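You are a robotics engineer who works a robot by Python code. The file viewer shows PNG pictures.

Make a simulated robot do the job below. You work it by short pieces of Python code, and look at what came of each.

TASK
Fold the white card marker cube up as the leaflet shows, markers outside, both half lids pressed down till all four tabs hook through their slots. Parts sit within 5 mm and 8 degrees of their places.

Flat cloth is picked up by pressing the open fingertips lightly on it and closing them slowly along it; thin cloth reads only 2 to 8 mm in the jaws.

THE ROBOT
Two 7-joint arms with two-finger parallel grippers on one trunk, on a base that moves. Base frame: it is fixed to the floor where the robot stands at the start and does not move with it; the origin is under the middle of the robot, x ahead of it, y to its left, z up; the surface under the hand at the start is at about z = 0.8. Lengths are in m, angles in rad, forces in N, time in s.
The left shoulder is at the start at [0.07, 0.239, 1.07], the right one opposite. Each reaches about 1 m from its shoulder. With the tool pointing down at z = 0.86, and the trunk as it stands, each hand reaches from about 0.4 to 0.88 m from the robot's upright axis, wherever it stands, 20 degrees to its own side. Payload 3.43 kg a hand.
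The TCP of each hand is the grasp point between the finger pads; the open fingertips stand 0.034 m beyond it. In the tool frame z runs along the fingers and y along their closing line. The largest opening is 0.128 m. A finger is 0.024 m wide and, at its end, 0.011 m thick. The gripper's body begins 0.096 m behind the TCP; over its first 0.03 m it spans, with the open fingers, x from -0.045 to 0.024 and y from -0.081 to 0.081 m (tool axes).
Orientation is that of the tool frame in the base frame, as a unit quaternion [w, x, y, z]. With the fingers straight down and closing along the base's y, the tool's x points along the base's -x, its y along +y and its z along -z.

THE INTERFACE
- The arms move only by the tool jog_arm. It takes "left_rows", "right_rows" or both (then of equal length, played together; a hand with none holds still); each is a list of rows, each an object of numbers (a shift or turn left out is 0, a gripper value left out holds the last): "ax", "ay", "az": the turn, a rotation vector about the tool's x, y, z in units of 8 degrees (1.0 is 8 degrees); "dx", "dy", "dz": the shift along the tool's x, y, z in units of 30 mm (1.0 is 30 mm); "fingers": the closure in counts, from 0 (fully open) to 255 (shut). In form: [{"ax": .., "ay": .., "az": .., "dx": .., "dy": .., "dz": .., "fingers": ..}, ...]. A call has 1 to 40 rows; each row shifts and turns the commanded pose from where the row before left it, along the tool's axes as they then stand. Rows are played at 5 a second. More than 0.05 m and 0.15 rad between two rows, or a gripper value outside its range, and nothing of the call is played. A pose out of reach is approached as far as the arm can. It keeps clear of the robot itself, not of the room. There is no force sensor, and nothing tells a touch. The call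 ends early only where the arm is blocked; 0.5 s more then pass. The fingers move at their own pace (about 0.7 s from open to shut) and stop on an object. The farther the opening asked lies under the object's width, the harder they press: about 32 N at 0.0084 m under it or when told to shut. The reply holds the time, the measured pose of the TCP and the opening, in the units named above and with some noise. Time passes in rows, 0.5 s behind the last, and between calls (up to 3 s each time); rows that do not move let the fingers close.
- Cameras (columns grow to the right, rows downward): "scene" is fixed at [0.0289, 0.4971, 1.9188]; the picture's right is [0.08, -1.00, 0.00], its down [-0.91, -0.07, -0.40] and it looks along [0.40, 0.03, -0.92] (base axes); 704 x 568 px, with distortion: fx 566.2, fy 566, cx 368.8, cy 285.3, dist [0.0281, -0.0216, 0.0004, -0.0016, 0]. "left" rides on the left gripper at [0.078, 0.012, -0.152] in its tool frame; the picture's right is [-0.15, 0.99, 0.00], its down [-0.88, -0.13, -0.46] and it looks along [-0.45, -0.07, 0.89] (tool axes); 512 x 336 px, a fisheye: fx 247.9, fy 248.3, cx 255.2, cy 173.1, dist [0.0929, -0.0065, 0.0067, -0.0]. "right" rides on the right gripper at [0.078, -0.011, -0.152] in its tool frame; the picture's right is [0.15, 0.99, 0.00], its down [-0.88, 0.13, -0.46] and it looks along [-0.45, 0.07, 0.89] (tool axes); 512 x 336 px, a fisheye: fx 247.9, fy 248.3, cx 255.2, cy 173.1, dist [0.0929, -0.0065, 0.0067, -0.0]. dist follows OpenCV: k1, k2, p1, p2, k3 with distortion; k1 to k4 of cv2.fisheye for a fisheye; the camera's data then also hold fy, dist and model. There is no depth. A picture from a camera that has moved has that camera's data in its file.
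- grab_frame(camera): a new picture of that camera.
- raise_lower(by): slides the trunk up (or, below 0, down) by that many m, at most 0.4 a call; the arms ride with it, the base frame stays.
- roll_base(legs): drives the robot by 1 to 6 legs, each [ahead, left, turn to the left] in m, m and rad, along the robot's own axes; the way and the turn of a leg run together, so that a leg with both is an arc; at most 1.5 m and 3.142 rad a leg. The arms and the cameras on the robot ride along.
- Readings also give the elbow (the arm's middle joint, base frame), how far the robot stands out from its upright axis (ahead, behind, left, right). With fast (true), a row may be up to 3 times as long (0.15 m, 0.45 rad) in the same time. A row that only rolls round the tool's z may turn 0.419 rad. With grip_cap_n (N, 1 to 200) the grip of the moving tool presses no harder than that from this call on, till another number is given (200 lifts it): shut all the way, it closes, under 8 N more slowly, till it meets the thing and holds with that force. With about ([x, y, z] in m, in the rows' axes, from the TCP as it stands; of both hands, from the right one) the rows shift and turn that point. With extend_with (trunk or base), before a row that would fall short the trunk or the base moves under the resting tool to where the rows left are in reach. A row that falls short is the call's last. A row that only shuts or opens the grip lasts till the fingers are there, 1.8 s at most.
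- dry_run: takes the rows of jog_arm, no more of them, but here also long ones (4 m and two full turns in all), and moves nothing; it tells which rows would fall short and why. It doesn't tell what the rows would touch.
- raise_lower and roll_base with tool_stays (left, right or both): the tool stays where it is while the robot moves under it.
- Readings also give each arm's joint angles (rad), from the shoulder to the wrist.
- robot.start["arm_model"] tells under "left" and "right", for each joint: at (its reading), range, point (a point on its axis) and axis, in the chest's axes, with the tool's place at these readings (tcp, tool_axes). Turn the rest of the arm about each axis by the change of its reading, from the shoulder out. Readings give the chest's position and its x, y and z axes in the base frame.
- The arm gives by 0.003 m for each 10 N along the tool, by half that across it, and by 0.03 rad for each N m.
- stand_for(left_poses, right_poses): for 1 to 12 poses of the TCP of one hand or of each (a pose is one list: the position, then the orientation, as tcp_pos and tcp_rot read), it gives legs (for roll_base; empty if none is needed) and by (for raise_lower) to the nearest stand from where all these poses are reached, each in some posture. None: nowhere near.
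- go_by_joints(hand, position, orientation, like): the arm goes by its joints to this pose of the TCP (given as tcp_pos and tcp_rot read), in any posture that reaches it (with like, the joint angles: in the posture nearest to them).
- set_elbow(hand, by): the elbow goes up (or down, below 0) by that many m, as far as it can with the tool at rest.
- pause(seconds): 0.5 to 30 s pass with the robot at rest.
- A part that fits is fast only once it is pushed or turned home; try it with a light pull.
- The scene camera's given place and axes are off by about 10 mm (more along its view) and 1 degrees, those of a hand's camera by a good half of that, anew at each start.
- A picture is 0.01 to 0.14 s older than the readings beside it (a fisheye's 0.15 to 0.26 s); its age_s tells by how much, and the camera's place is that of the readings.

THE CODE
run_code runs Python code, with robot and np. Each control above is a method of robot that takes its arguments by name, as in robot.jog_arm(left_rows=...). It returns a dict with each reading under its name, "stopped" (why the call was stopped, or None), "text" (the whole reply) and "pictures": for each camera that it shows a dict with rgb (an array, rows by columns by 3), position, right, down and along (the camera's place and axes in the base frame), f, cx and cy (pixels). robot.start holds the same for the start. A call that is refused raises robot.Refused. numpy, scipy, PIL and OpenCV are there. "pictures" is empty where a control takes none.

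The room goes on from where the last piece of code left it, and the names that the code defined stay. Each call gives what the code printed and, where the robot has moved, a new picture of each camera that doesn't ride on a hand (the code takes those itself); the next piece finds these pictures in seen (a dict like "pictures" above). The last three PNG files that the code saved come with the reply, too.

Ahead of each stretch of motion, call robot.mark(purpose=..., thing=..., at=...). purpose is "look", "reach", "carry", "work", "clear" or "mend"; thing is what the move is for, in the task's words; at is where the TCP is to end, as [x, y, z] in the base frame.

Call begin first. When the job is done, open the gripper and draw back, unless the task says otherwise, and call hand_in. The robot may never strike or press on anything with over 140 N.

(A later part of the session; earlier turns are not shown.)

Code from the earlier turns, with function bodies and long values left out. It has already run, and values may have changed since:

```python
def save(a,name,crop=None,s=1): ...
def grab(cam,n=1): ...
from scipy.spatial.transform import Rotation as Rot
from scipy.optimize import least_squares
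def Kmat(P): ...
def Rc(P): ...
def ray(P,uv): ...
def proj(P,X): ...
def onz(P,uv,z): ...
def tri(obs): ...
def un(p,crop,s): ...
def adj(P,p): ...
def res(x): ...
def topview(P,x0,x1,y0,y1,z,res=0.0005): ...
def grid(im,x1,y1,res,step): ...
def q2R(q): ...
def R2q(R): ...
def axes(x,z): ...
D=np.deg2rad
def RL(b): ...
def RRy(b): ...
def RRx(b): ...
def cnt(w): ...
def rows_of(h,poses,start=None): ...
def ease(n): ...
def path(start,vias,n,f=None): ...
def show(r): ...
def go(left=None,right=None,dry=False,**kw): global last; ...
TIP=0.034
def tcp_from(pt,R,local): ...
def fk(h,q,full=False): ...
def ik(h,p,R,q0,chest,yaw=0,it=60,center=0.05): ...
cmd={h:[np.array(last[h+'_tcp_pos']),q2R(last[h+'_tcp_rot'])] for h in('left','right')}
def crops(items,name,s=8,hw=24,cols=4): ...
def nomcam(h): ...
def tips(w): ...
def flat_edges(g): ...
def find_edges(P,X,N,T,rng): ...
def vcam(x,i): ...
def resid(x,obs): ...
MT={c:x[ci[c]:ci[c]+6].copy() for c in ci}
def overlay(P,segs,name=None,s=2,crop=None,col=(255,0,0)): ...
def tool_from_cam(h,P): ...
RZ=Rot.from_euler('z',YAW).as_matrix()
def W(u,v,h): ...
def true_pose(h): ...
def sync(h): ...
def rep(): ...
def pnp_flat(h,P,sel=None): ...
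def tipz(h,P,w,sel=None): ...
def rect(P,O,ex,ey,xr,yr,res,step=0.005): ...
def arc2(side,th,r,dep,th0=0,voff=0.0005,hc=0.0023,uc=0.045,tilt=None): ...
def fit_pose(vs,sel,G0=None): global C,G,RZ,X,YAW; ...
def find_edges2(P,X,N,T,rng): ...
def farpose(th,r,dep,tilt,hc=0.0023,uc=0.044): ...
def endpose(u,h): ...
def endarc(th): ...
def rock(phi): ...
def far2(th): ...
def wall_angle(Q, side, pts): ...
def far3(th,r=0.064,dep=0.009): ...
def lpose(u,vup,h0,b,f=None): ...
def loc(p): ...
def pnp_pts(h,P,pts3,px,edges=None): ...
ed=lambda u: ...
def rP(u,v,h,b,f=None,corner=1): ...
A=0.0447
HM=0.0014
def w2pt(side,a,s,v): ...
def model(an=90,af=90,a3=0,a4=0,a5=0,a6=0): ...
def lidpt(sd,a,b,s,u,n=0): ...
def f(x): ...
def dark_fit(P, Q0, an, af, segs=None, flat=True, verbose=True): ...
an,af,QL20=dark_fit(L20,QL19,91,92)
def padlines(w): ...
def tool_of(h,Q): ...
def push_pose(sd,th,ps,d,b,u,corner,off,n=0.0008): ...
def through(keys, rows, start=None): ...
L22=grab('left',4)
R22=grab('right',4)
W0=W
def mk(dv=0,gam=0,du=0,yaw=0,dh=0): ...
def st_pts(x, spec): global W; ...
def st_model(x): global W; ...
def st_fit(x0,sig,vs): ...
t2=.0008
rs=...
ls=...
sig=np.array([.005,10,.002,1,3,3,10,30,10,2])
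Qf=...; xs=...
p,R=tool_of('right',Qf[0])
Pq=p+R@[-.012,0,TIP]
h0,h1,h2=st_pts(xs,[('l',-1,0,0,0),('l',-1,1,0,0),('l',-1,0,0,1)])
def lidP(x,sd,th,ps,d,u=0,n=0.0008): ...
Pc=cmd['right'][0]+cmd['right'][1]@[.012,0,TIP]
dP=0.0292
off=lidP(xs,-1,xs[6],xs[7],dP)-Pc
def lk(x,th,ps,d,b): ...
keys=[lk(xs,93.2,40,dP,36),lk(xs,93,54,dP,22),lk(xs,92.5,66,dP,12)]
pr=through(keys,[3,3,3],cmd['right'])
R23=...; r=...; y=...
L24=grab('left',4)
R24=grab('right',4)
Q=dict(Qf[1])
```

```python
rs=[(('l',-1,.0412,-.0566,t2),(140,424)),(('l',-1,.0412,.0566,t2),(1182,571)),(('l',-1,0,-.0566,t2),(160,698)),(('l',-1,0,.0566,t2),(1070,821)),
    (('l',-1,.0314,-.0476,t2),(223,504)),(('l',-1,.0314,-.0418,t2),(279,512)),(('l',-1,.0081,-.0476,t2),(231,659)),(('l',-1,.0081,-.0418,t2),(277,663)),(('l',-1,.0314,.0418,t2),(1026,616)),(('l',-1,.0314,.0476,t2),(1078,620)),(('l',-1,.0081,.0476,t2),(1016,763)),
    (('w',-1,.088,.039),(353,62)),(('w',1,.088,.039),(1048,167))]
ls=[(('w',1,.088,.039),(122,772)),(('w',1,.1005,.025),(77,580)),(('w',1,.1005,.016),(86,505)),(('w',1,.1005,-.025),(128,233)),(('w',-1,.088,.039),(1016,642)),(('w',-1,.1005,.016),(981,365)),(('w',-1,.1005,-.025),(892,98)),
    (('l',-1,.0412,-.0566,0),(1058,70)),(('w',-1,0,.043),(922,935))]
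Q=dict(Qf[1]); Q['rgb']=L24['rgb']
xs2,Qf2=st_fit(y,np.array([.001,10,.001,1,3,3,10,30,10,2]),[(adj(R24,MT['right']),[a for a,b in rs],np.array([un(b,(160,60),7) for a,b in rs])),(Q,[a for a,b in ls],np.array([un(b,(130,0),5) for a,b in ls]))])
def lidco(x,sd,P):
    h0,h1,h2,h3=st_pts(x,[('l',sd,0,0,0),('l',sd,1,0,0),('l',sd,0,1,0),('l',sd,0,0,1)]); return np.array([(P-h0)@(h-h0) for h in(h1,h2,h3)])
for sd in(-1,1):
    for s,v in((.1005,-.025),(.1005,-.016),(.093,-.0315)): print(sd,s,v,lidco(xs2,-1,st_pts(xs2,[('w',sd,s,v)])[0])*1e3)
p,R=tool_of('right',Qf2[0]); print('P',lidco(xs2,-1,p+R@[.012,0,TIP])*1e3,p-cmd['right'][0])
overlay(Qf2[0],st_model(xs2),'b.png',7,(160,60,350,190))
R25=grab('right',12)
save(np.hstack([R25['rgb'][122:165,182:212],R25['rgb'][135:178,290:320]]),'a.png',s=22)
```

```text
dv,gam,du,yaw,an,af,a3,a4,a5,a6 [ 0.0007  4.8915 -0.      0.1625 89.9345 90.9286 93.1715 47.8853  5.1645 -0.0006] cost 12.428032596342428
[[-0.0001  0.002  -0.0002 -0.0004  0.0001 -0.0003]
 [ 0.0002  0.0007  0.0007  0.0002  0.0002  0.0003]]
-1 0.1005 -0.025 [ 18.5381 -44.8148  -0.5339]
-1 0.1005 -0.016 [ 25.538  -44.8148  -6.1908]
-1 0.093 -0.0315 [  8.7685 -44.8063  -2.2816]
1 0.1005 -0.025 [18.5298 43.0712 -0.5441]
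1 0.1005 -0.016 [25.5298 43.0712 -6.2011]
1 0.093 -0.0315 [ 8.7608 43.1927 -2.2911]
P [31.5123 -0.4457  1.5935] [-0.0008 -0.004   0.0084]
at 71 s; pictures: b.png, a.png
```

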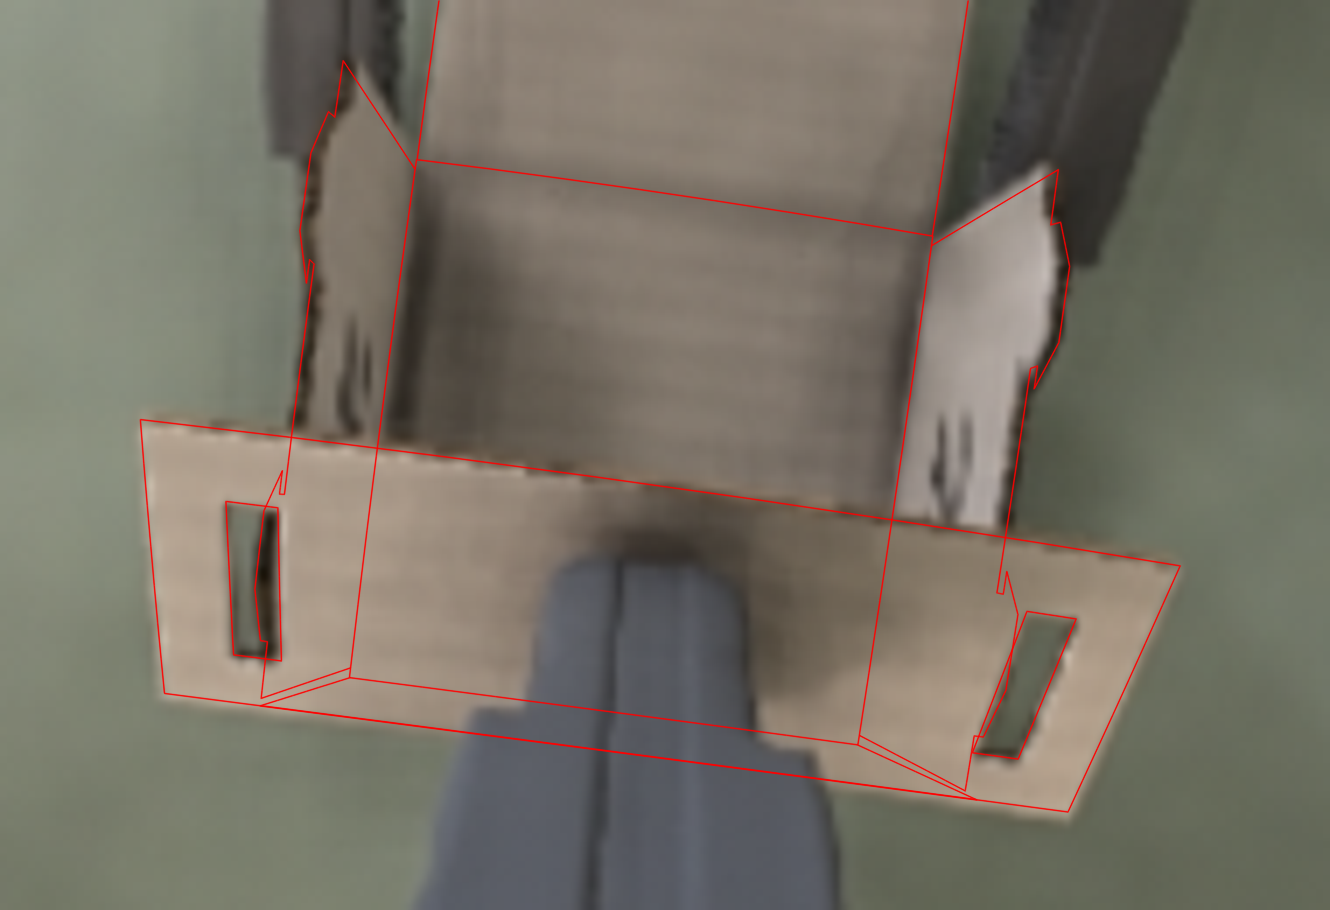

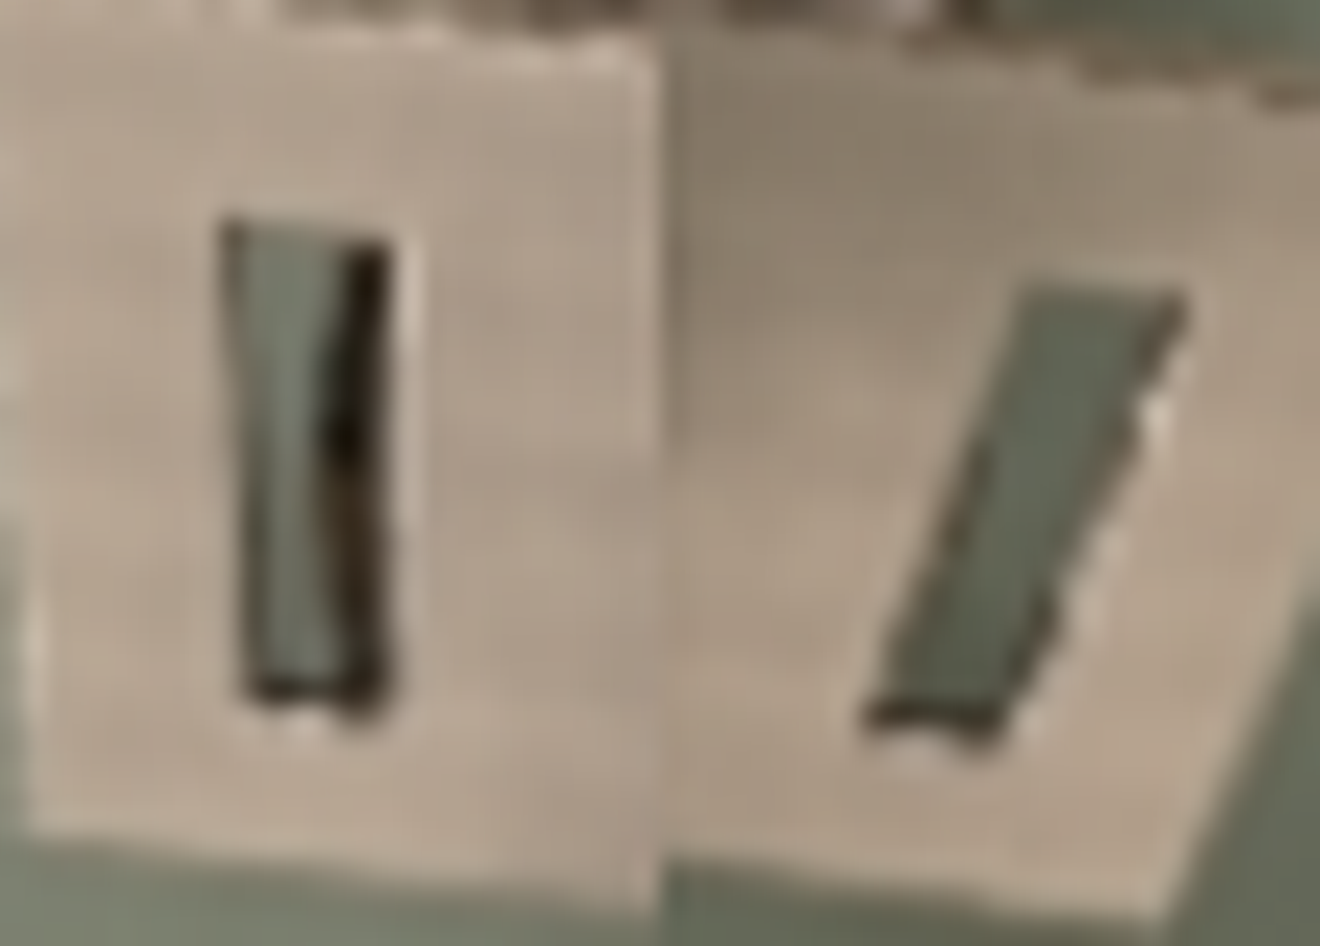

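```python
p1=cmd['right'][0]+RZ@[0,-0.004,0.009]; R1_=cmd['right'][1]
robot.mark(purpose='mend',thing='marker cube: ease lid 4 off the far tab and let the walls 2 out',at=[float(v) for v in p1])
pr=path(cmd['right'],[(p1,R1_)],3)+[(p1,R1_,None)]*4
pl=[(cmd['left'][0],cmd['left'][1],None)]*3+[(cmd['left'][0],cmd['left'][1],cnt(0.0929))]*4
r=go(pl,pr,grip_cap_n=10)
L26=grab('left',6); R26=grab('right',6)
Q=dict(Qf2[1]); Q['rgb']=L26['rgb']
overlay(Q,st_model(xs2),'a.png',5,(130,0,380,230)); save(R26['rgb'],'c.png',(160,60,350,190),7); print(robot.grab_frame(camera='left')['text'])
```

```text
left [0.4572 0.3417 0.8302] err mm [ 1.6  1.  -0.7] rot err deg [-0.01  0.04  0.11] w 0.0936 j [1.557, 0.918, -1.827, 1.911, 2.241, -0.648, 2.108] elb [0.254, 0.7838, 1.0645]
right [0.4561 0.2766 0.946 ] err mm [ 0.9  0.6 -1.7] rot err deg [ 0.17 -0.56  0.03] w 0.0 j [1.915, 0.274, -1.751, 1.74, -1.236, 1.223, -0.15] elb [0.3667, -0.1024, 1.2143]
t 72.9 stopped None chest [-0.0982, 0.2254, 1.0766]
taken
at 73 s; pictures: scene, a.png, c.png
```

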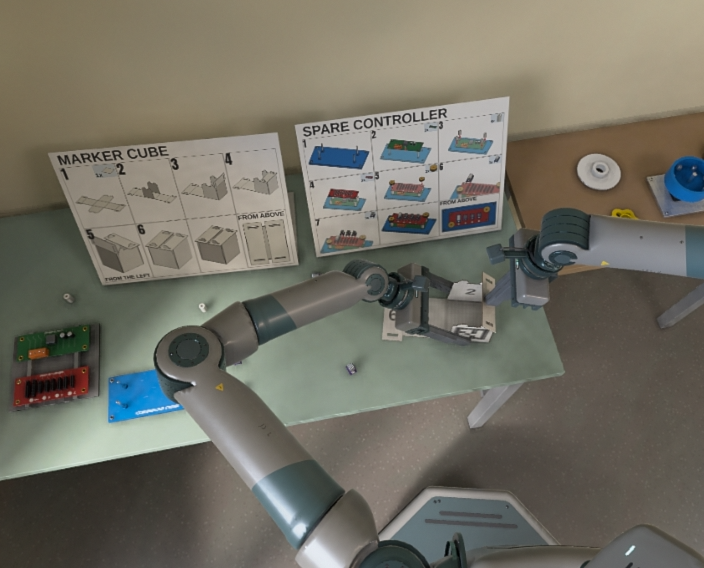

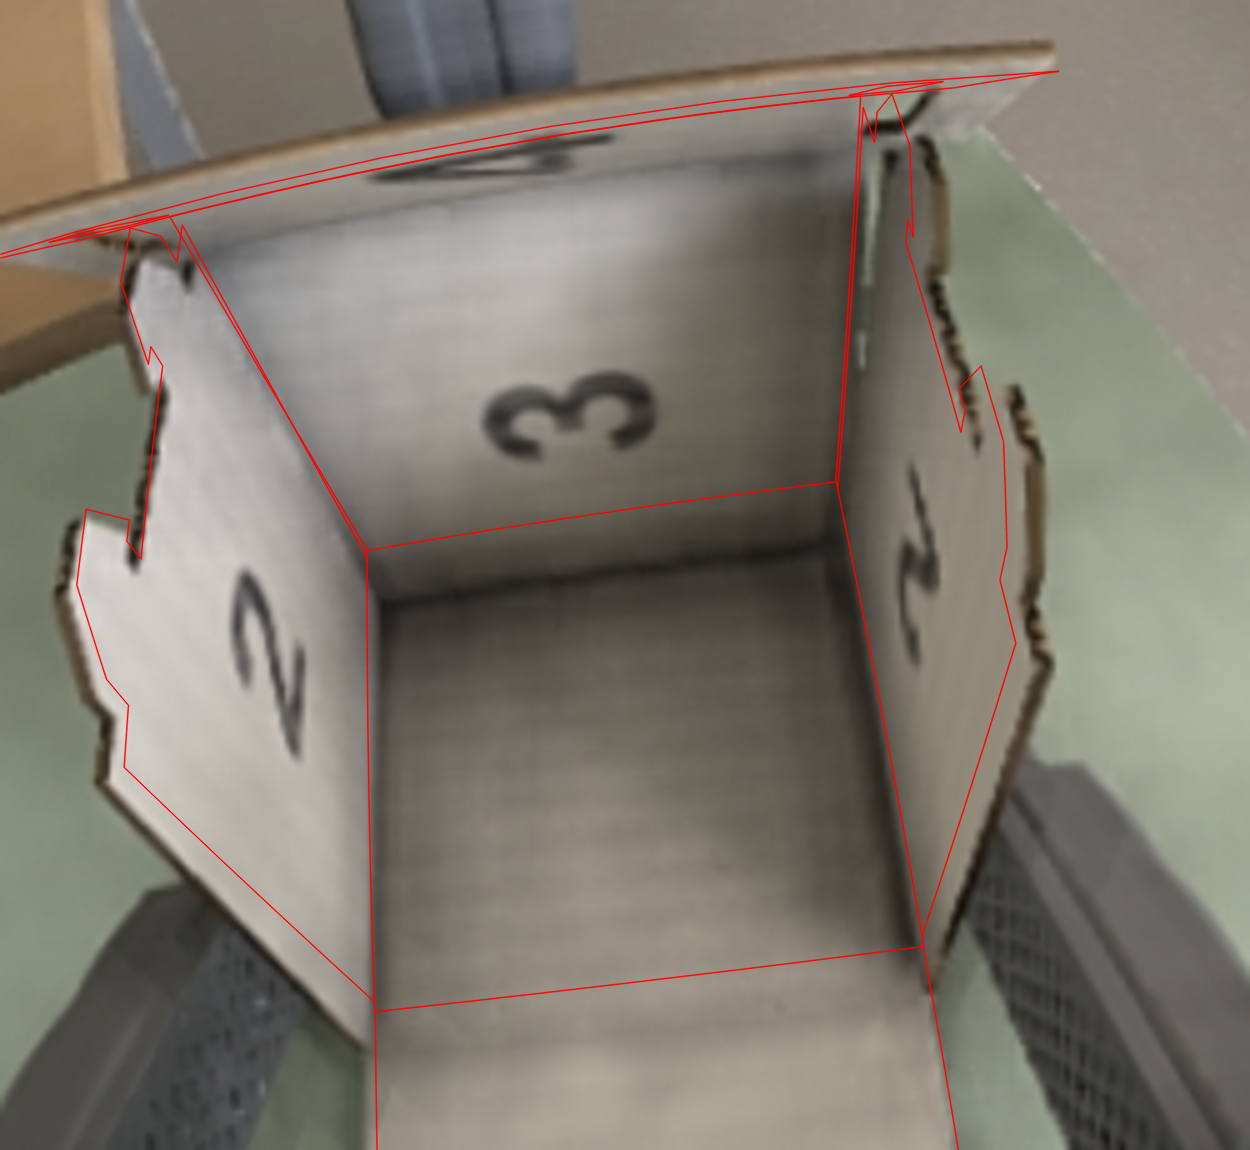

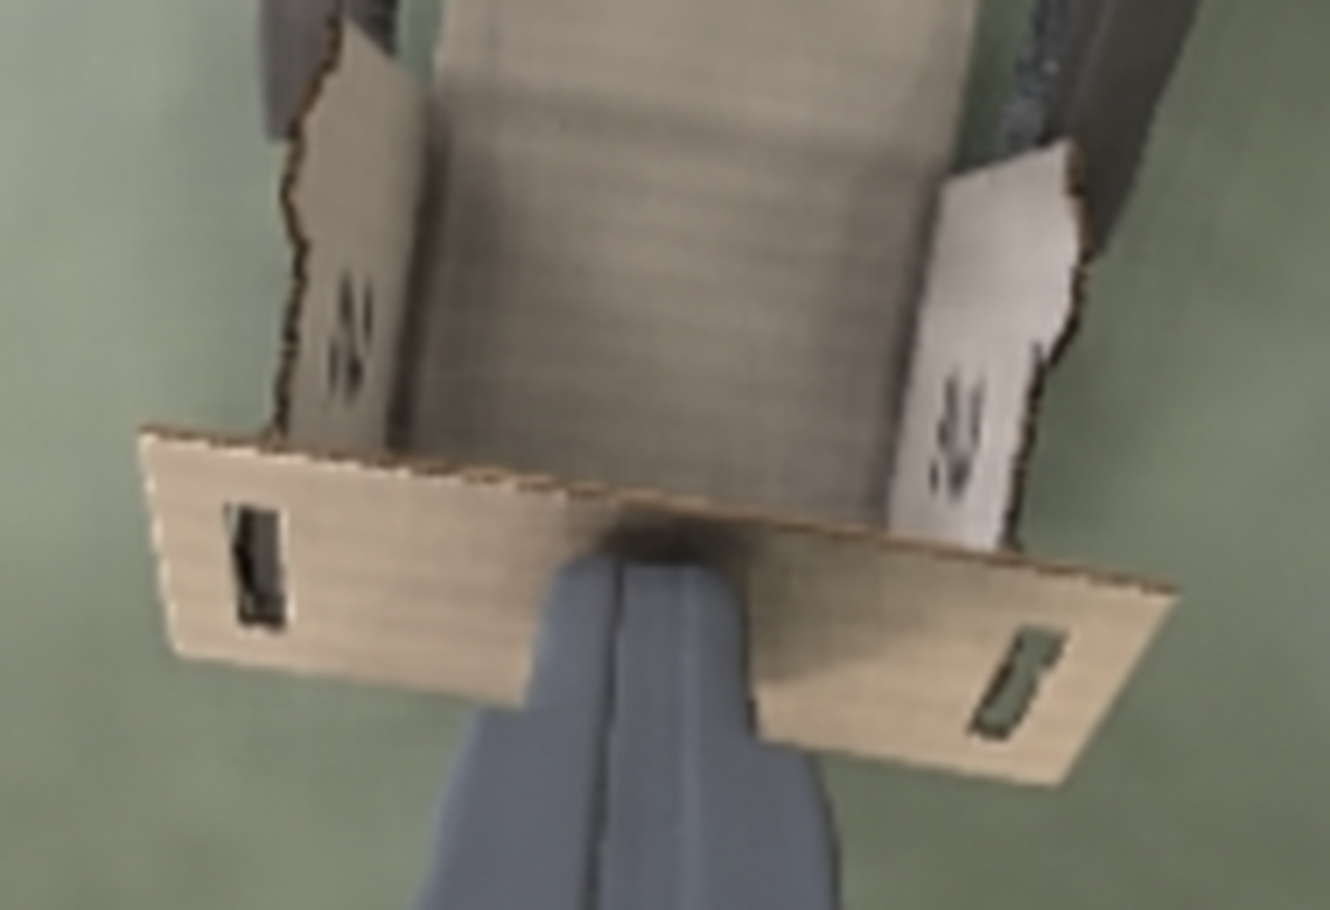

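```python
rs=[(('l',-1,.0412,-.0566,t2),(138,434)),(('l',-1,.0412,.0566,t2),(1181,598)),(('l',-1,0,-.0566,t2),(177,655)),(('l',-1,0,.0566,t2),(1057,786)),
    (('l',-1,.0314,-.0476,t2),(223,504)),(('l',-1,.0314,-.0418,t2),(279,510)),(('l',-1,.0081,-.0476,t2),(240,626)),(('l',-1,.0081,-.0418,t2),(287,631)),(('l',-1,.0314,.0418,t2),(1017,627)),(('l',-1,.0314,.0476,t2),(1067,631)),(('l',-1,.0081,.0476,t2),(1005,741)),
    (('w',-1,.088,.039),(338,18)),(('w',1,.088,.039),(1070,141)),(('w',1,0,.043),(947,182))]
ls=[(('w',1,.088,.039),(101,781)),(('w',1,.1005,.025),(61,596)),(('w',1,.1005,.016),(74,524)),(('w',1,.1005,-.025),(137,258)),(('w',-1,.088,.039),(1047,662)),(('w',-1,.1005,.016),(1015,390)),(('w',-1,.1005,-.025),(925,141)),
    (('l',-1,.0412,-.0566,0),(1053,48)),(('w',-1,0,.043),(931,990)),(('w',1,0,.043),(364,1048)),(('w',1,0.001,-.044),(379,604))]
Q=dict(Qf2[1]); Q['rgb']=L26['rgb']
xs3,Qf3=st_fit(xs2,np.array([.02,10,.002,2,3,3,10,30,10,2]),[(adj(R26,MT['right']),[a for a,b in rs],np.array([un(b,(160,60),7) for a,b in rs])),(Q,[a for a,b in ls],np.array([un(b,(130,0),5) for a,b in ls]))])
for sd in(-1,1):
    for s,v in((.1005,-.025),(.093,-.0315)): print(sd,s,v,lidco(xs3,-1,st_pts(xs3,[('w',sd,s,v)])[0])*1e3)
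p,R=tool_of('right',Qf3[0]); print('P',lidco(xs3,-1,p+R@[.012,0,TIP])*1e3,loc(p+R@[.012,0,TIP]),p-cmd['right'][0])
overlay(Qf3[0],st_model(xs3),'b.png',7,(160,50,350,190)); overlay(Qf3[1],st_model(xs3),'a.png',5,(130,0,380,230))
```

```text
dv,gam,du,yaw,an,af,a3,a4,a5,a6 [ 0.0117  0.4132 -0.0001 -0.762  88.1775 90.0441 92.7404 41.3712  5.1645 -0.0006] cost 12.526951128973419
[[-0.0001  0.0015  0.0003 -0.001  -0.0003  0.0002]
 [ 0.0001  0.0019 -0.0001 -0.0005  0.0004 -0.0005]]
-1 0.1005 -0.025 [ 18.7438 -47.8962  -3.3135]
-1 0.093 -0.0315 [  8.8372 -47.6577  -3.8644]
1 0.1005 -0.025 [18.7802 44.6227 -3.2781]
1 0.093 -0.0315 [ 8.871  44.6284 -3.8316]
P [33.779  -0.2668  2.517 ] [-0.0006 -0.0062  0.1172] [-0.0008 -0.0001  0.0001]
at 73 s; pictures: b.png, a.png
```

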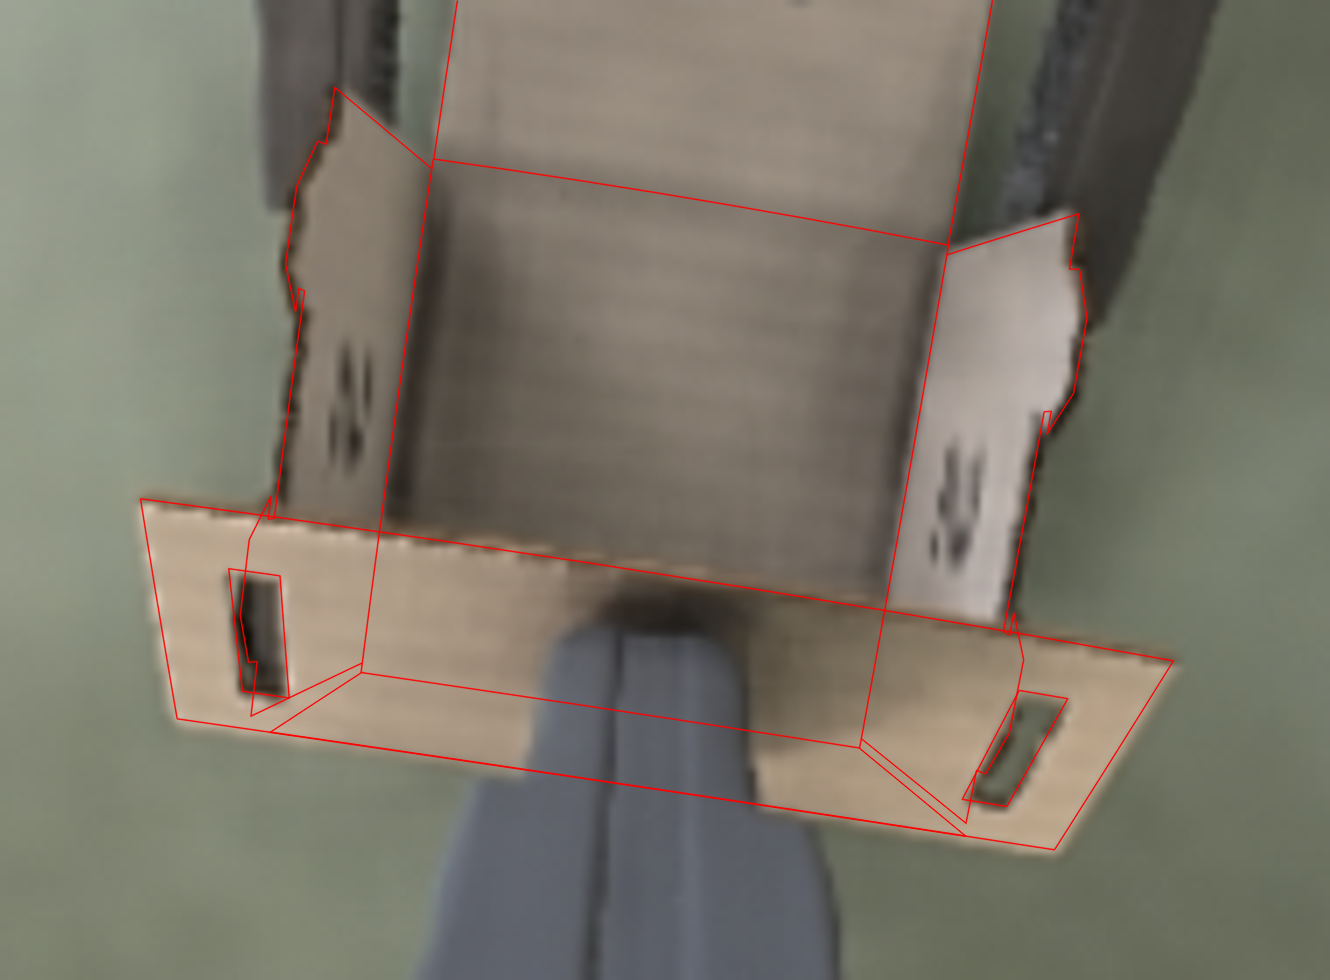

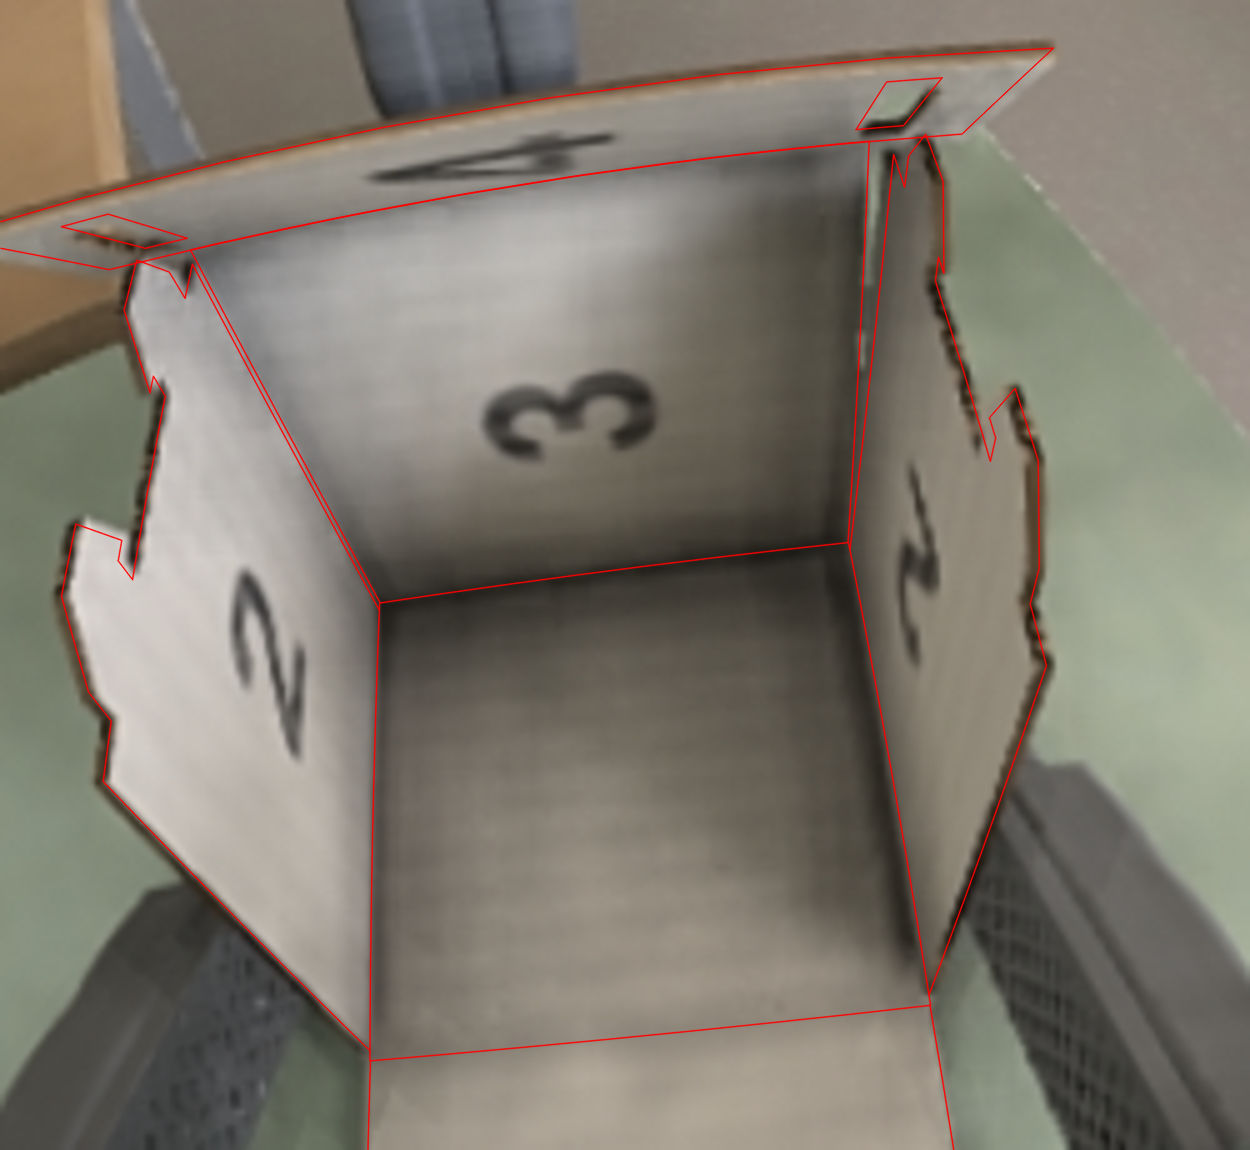

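```python
def rot_about(pose,pt,rv):
    Rr_=Rot.from_rotvec(rv).as_matrix(); return pt+Rr_@(pose[0]-pt),Rr_@pose[1],None
pv=cmd['left'][0]+cmd['left'][1]@[-.012,-.0465,TIP]; print(loc(pv))
pl=[rot_about(cmd['left'],pv,RZ[:,1]*D(a)) for a in(0.5,0.95)]
robot.mark(purpose='work',thing='marker cube: line the tabs of walls 2 up with the slots of lid 4',at=[float(v) for v in pl[-1][0]])
r=go(pl,None)
L27=grab('left',6); R27=grab('right',10)
save(np.vstack([np.hstack([P['rgb'][122:160,182:212],P['rgb'][138:176,290:320]]) for P in(R26,R27)]),'a.png',s=14)
overlay(dict(Qf3[0],rgb=R27['rgb']),st_model(xs3),'b.png',7,(160,50,350,190)); save(L27['rgb'],'c.png',(130,0,380,230),5)
```

```text
[0.0459 0.0206 0.0005]
left [0.458  0.342  0.8315] err mm [ 1.9  1.3 -0.2] rot err deg [ 0.05 -0.26  0.15] w 0.0905 j [1.559, 0.915, -1.826, 1.906, 2.248, -0.658, 2.114] elb [0.2529, 0.7847, 1.0648]
right [0.4561 0.2762 0.9463] err mm [ 0.9  0.2 -1.4] rot err deg [ 0.17 -0.56  0.03] w 0.0 j [1.916, 0.276, -1.751, 1.74, -1.236, 1.223, -0.152] elb [0.3634, -0.1019, 1.2134]
t 74.2 stopped None chest [-0.0981, 0.2252, 1.0766]
at 74 s; pictures: scene, a.png, b.png, c.png
```

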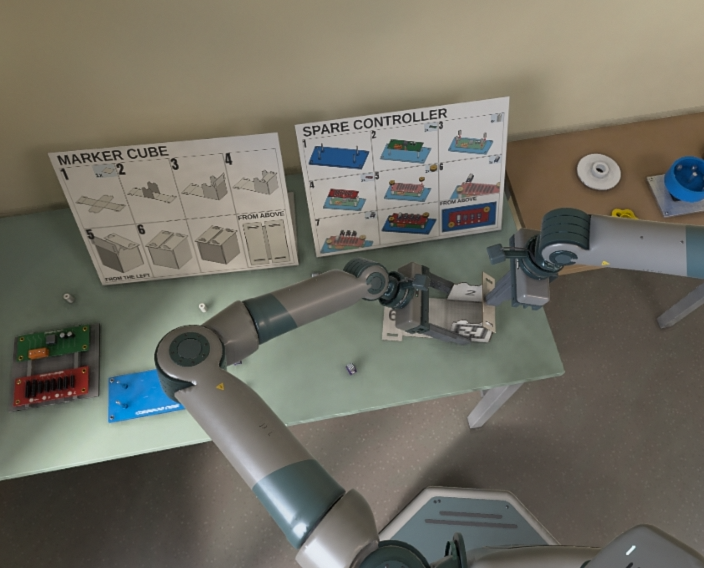

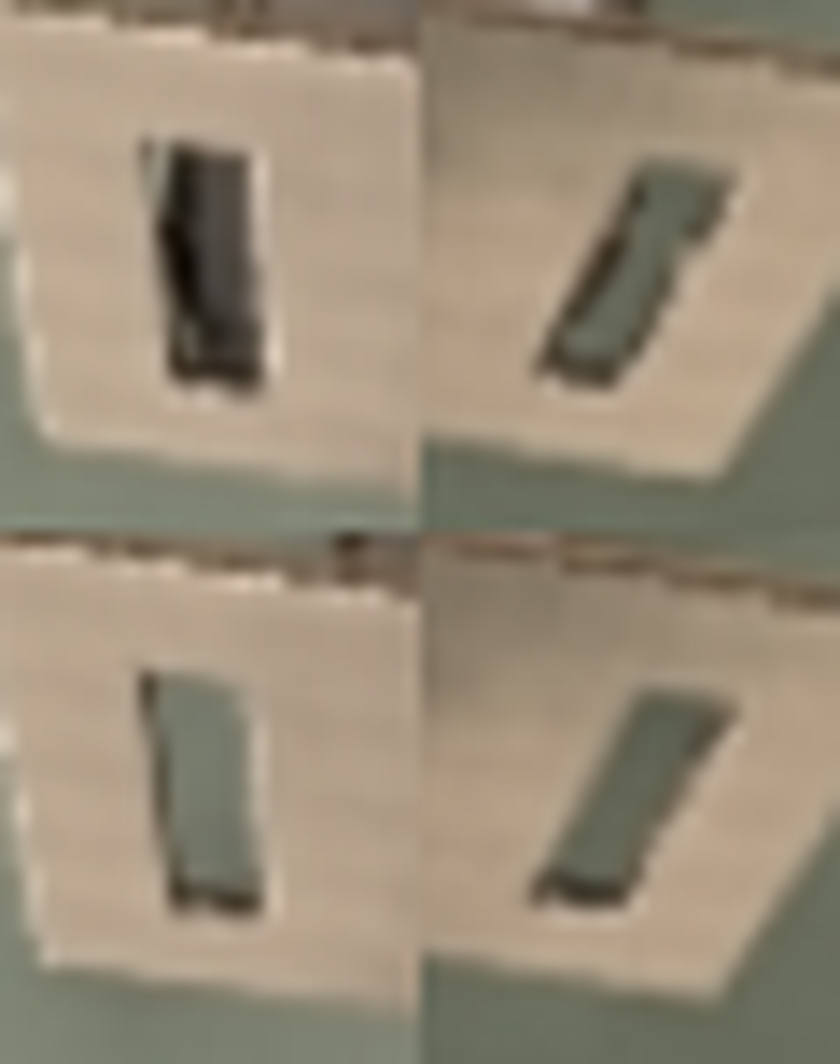

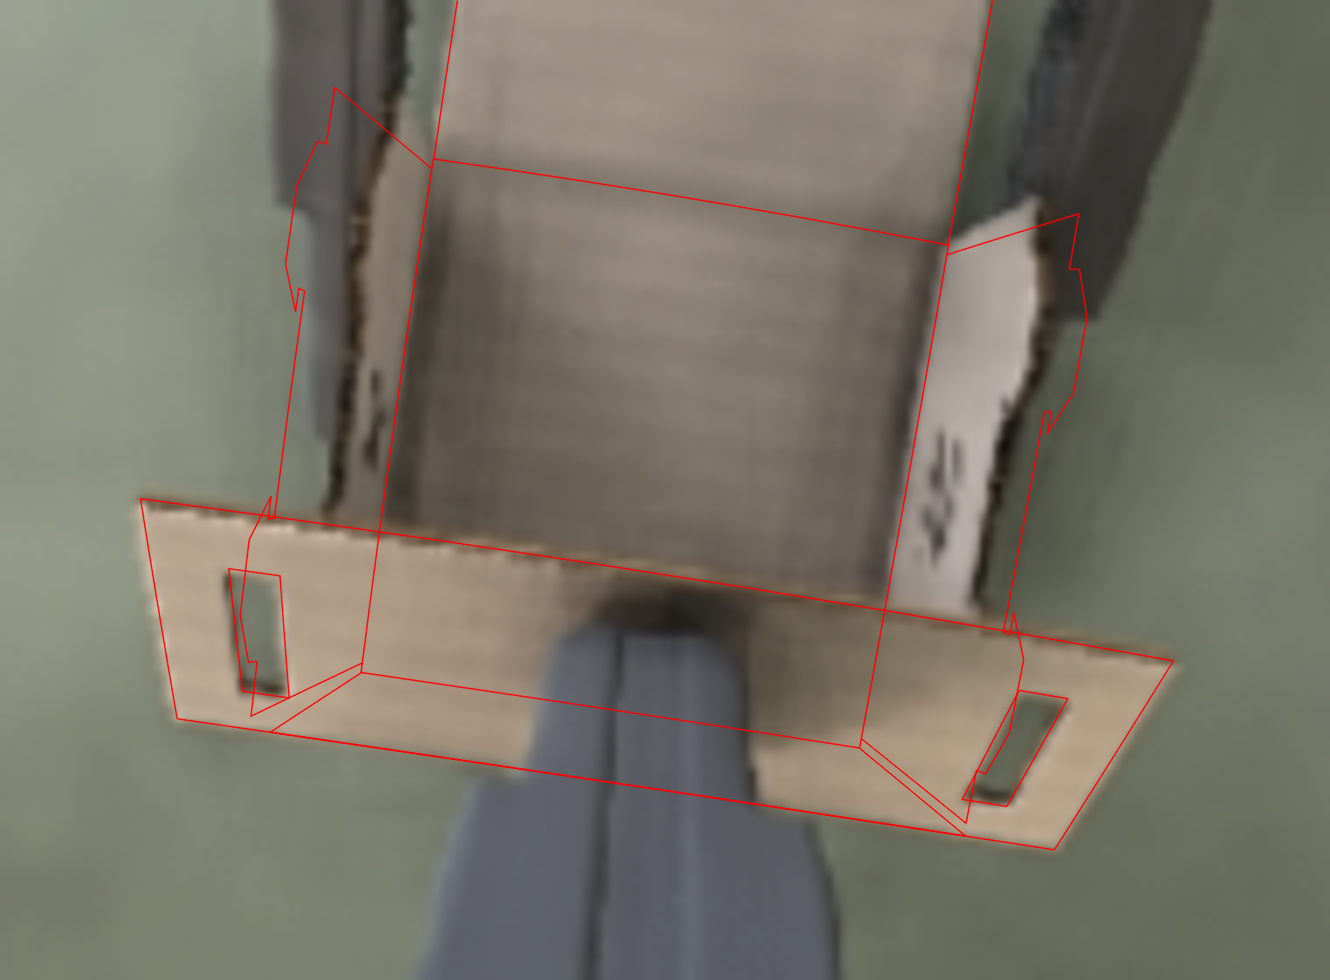

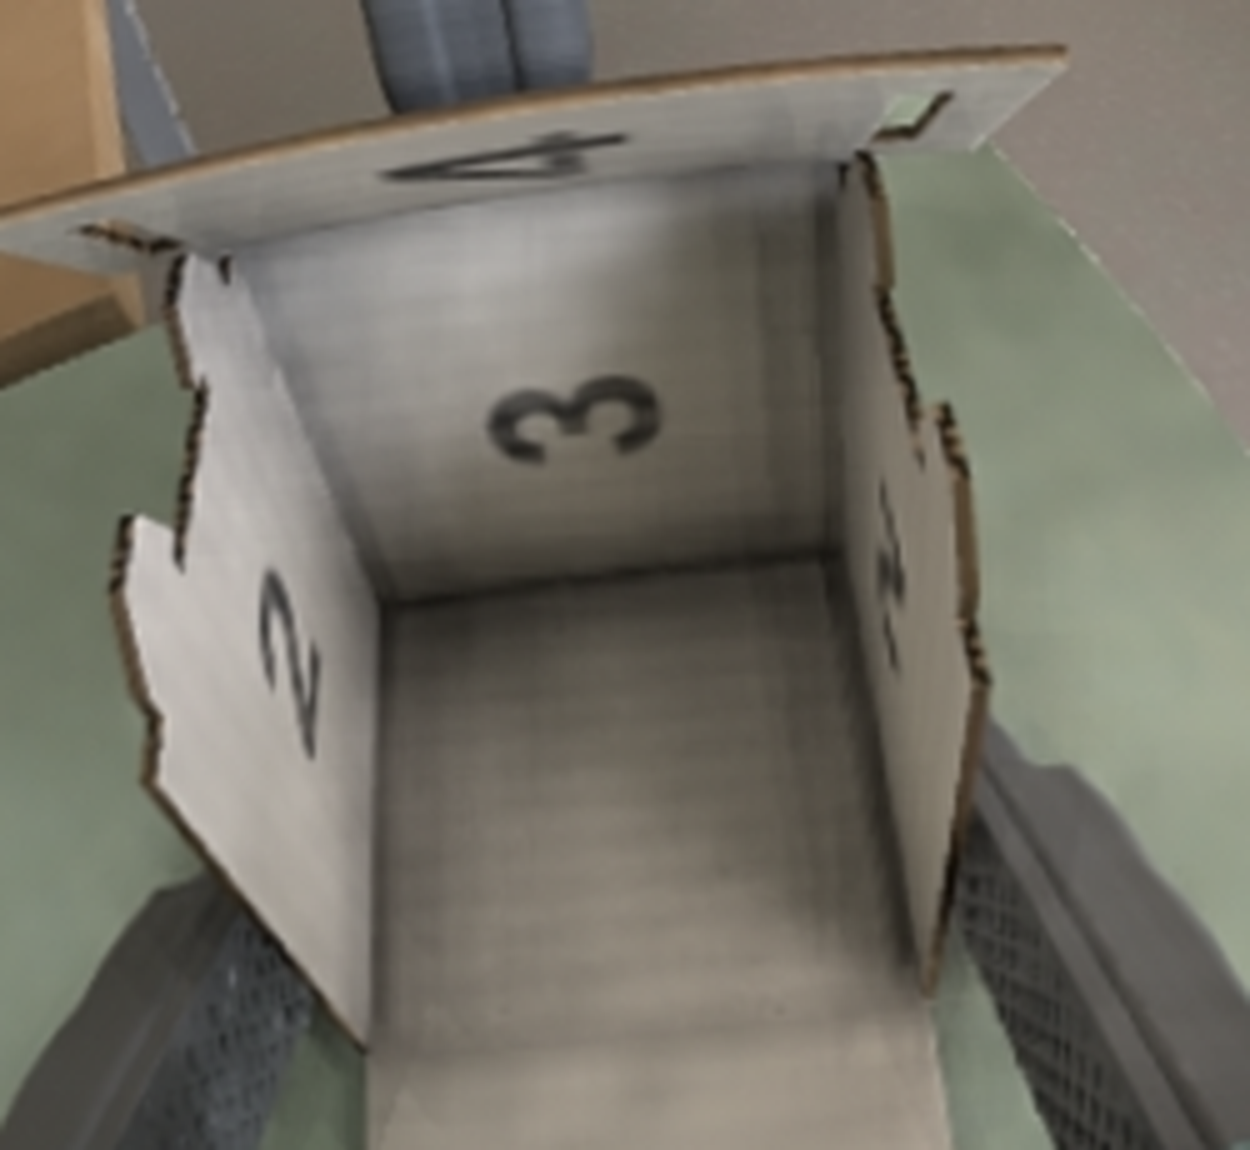

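```python
robot.mark(purpose='work',thing='marker cube: line the tabs of walls 2 up with the slots of lid 4',at=[float(v) for v in cmd['left'][0]])
WL=cnt(0.0929); print(WL)
r=go([(cmd['left'][0],cmd['left'][1],WL)]*4,None,grip_cap_n=200)
L28=grab('left',6); R28=grab('right',10)
save(np.vstack([np.hstack([P['rgb'][122:160,182:212],P['rgb'][138:176,290:320]]) for P in(R26,R28)]),'a.png',s=14)
overlay(dict(Qf3[0],rgb=R28['rgb']),st_model(xs3),'b.png',7,(160,50,350,190)); save(L28['rgb'],'c.png',(130,0,380,230),5)
```

```text
69.92578125000001
left [0.4583 0.3425 0.8313] err mm [ 2.2  1.8 -0.4] rot err deg [-0.02 -0.4   0.04] w 0.0925 j [1.555, 0.916, -1.824, 1.904, 2.248, -0.658, 2.108] elb [0.2575, 0.7829, 1.0669]
right [0.4564 0.2751 0.9462] err mm [ 1.2 -0.9 -1.5] rot err deg [ 0.17 -0.56  0.03] w 0.0 j [1.915, 0.276, -1.752, 1.74, -1.237, 1.223, -0.152] elb [0.3646, -0.1009, 1.2137]
t 75.3 stopped None chest [-0.0982, 0.2254, 1.0766]
at 75 s; pictures: scene, a.png, b.png, c.png
```

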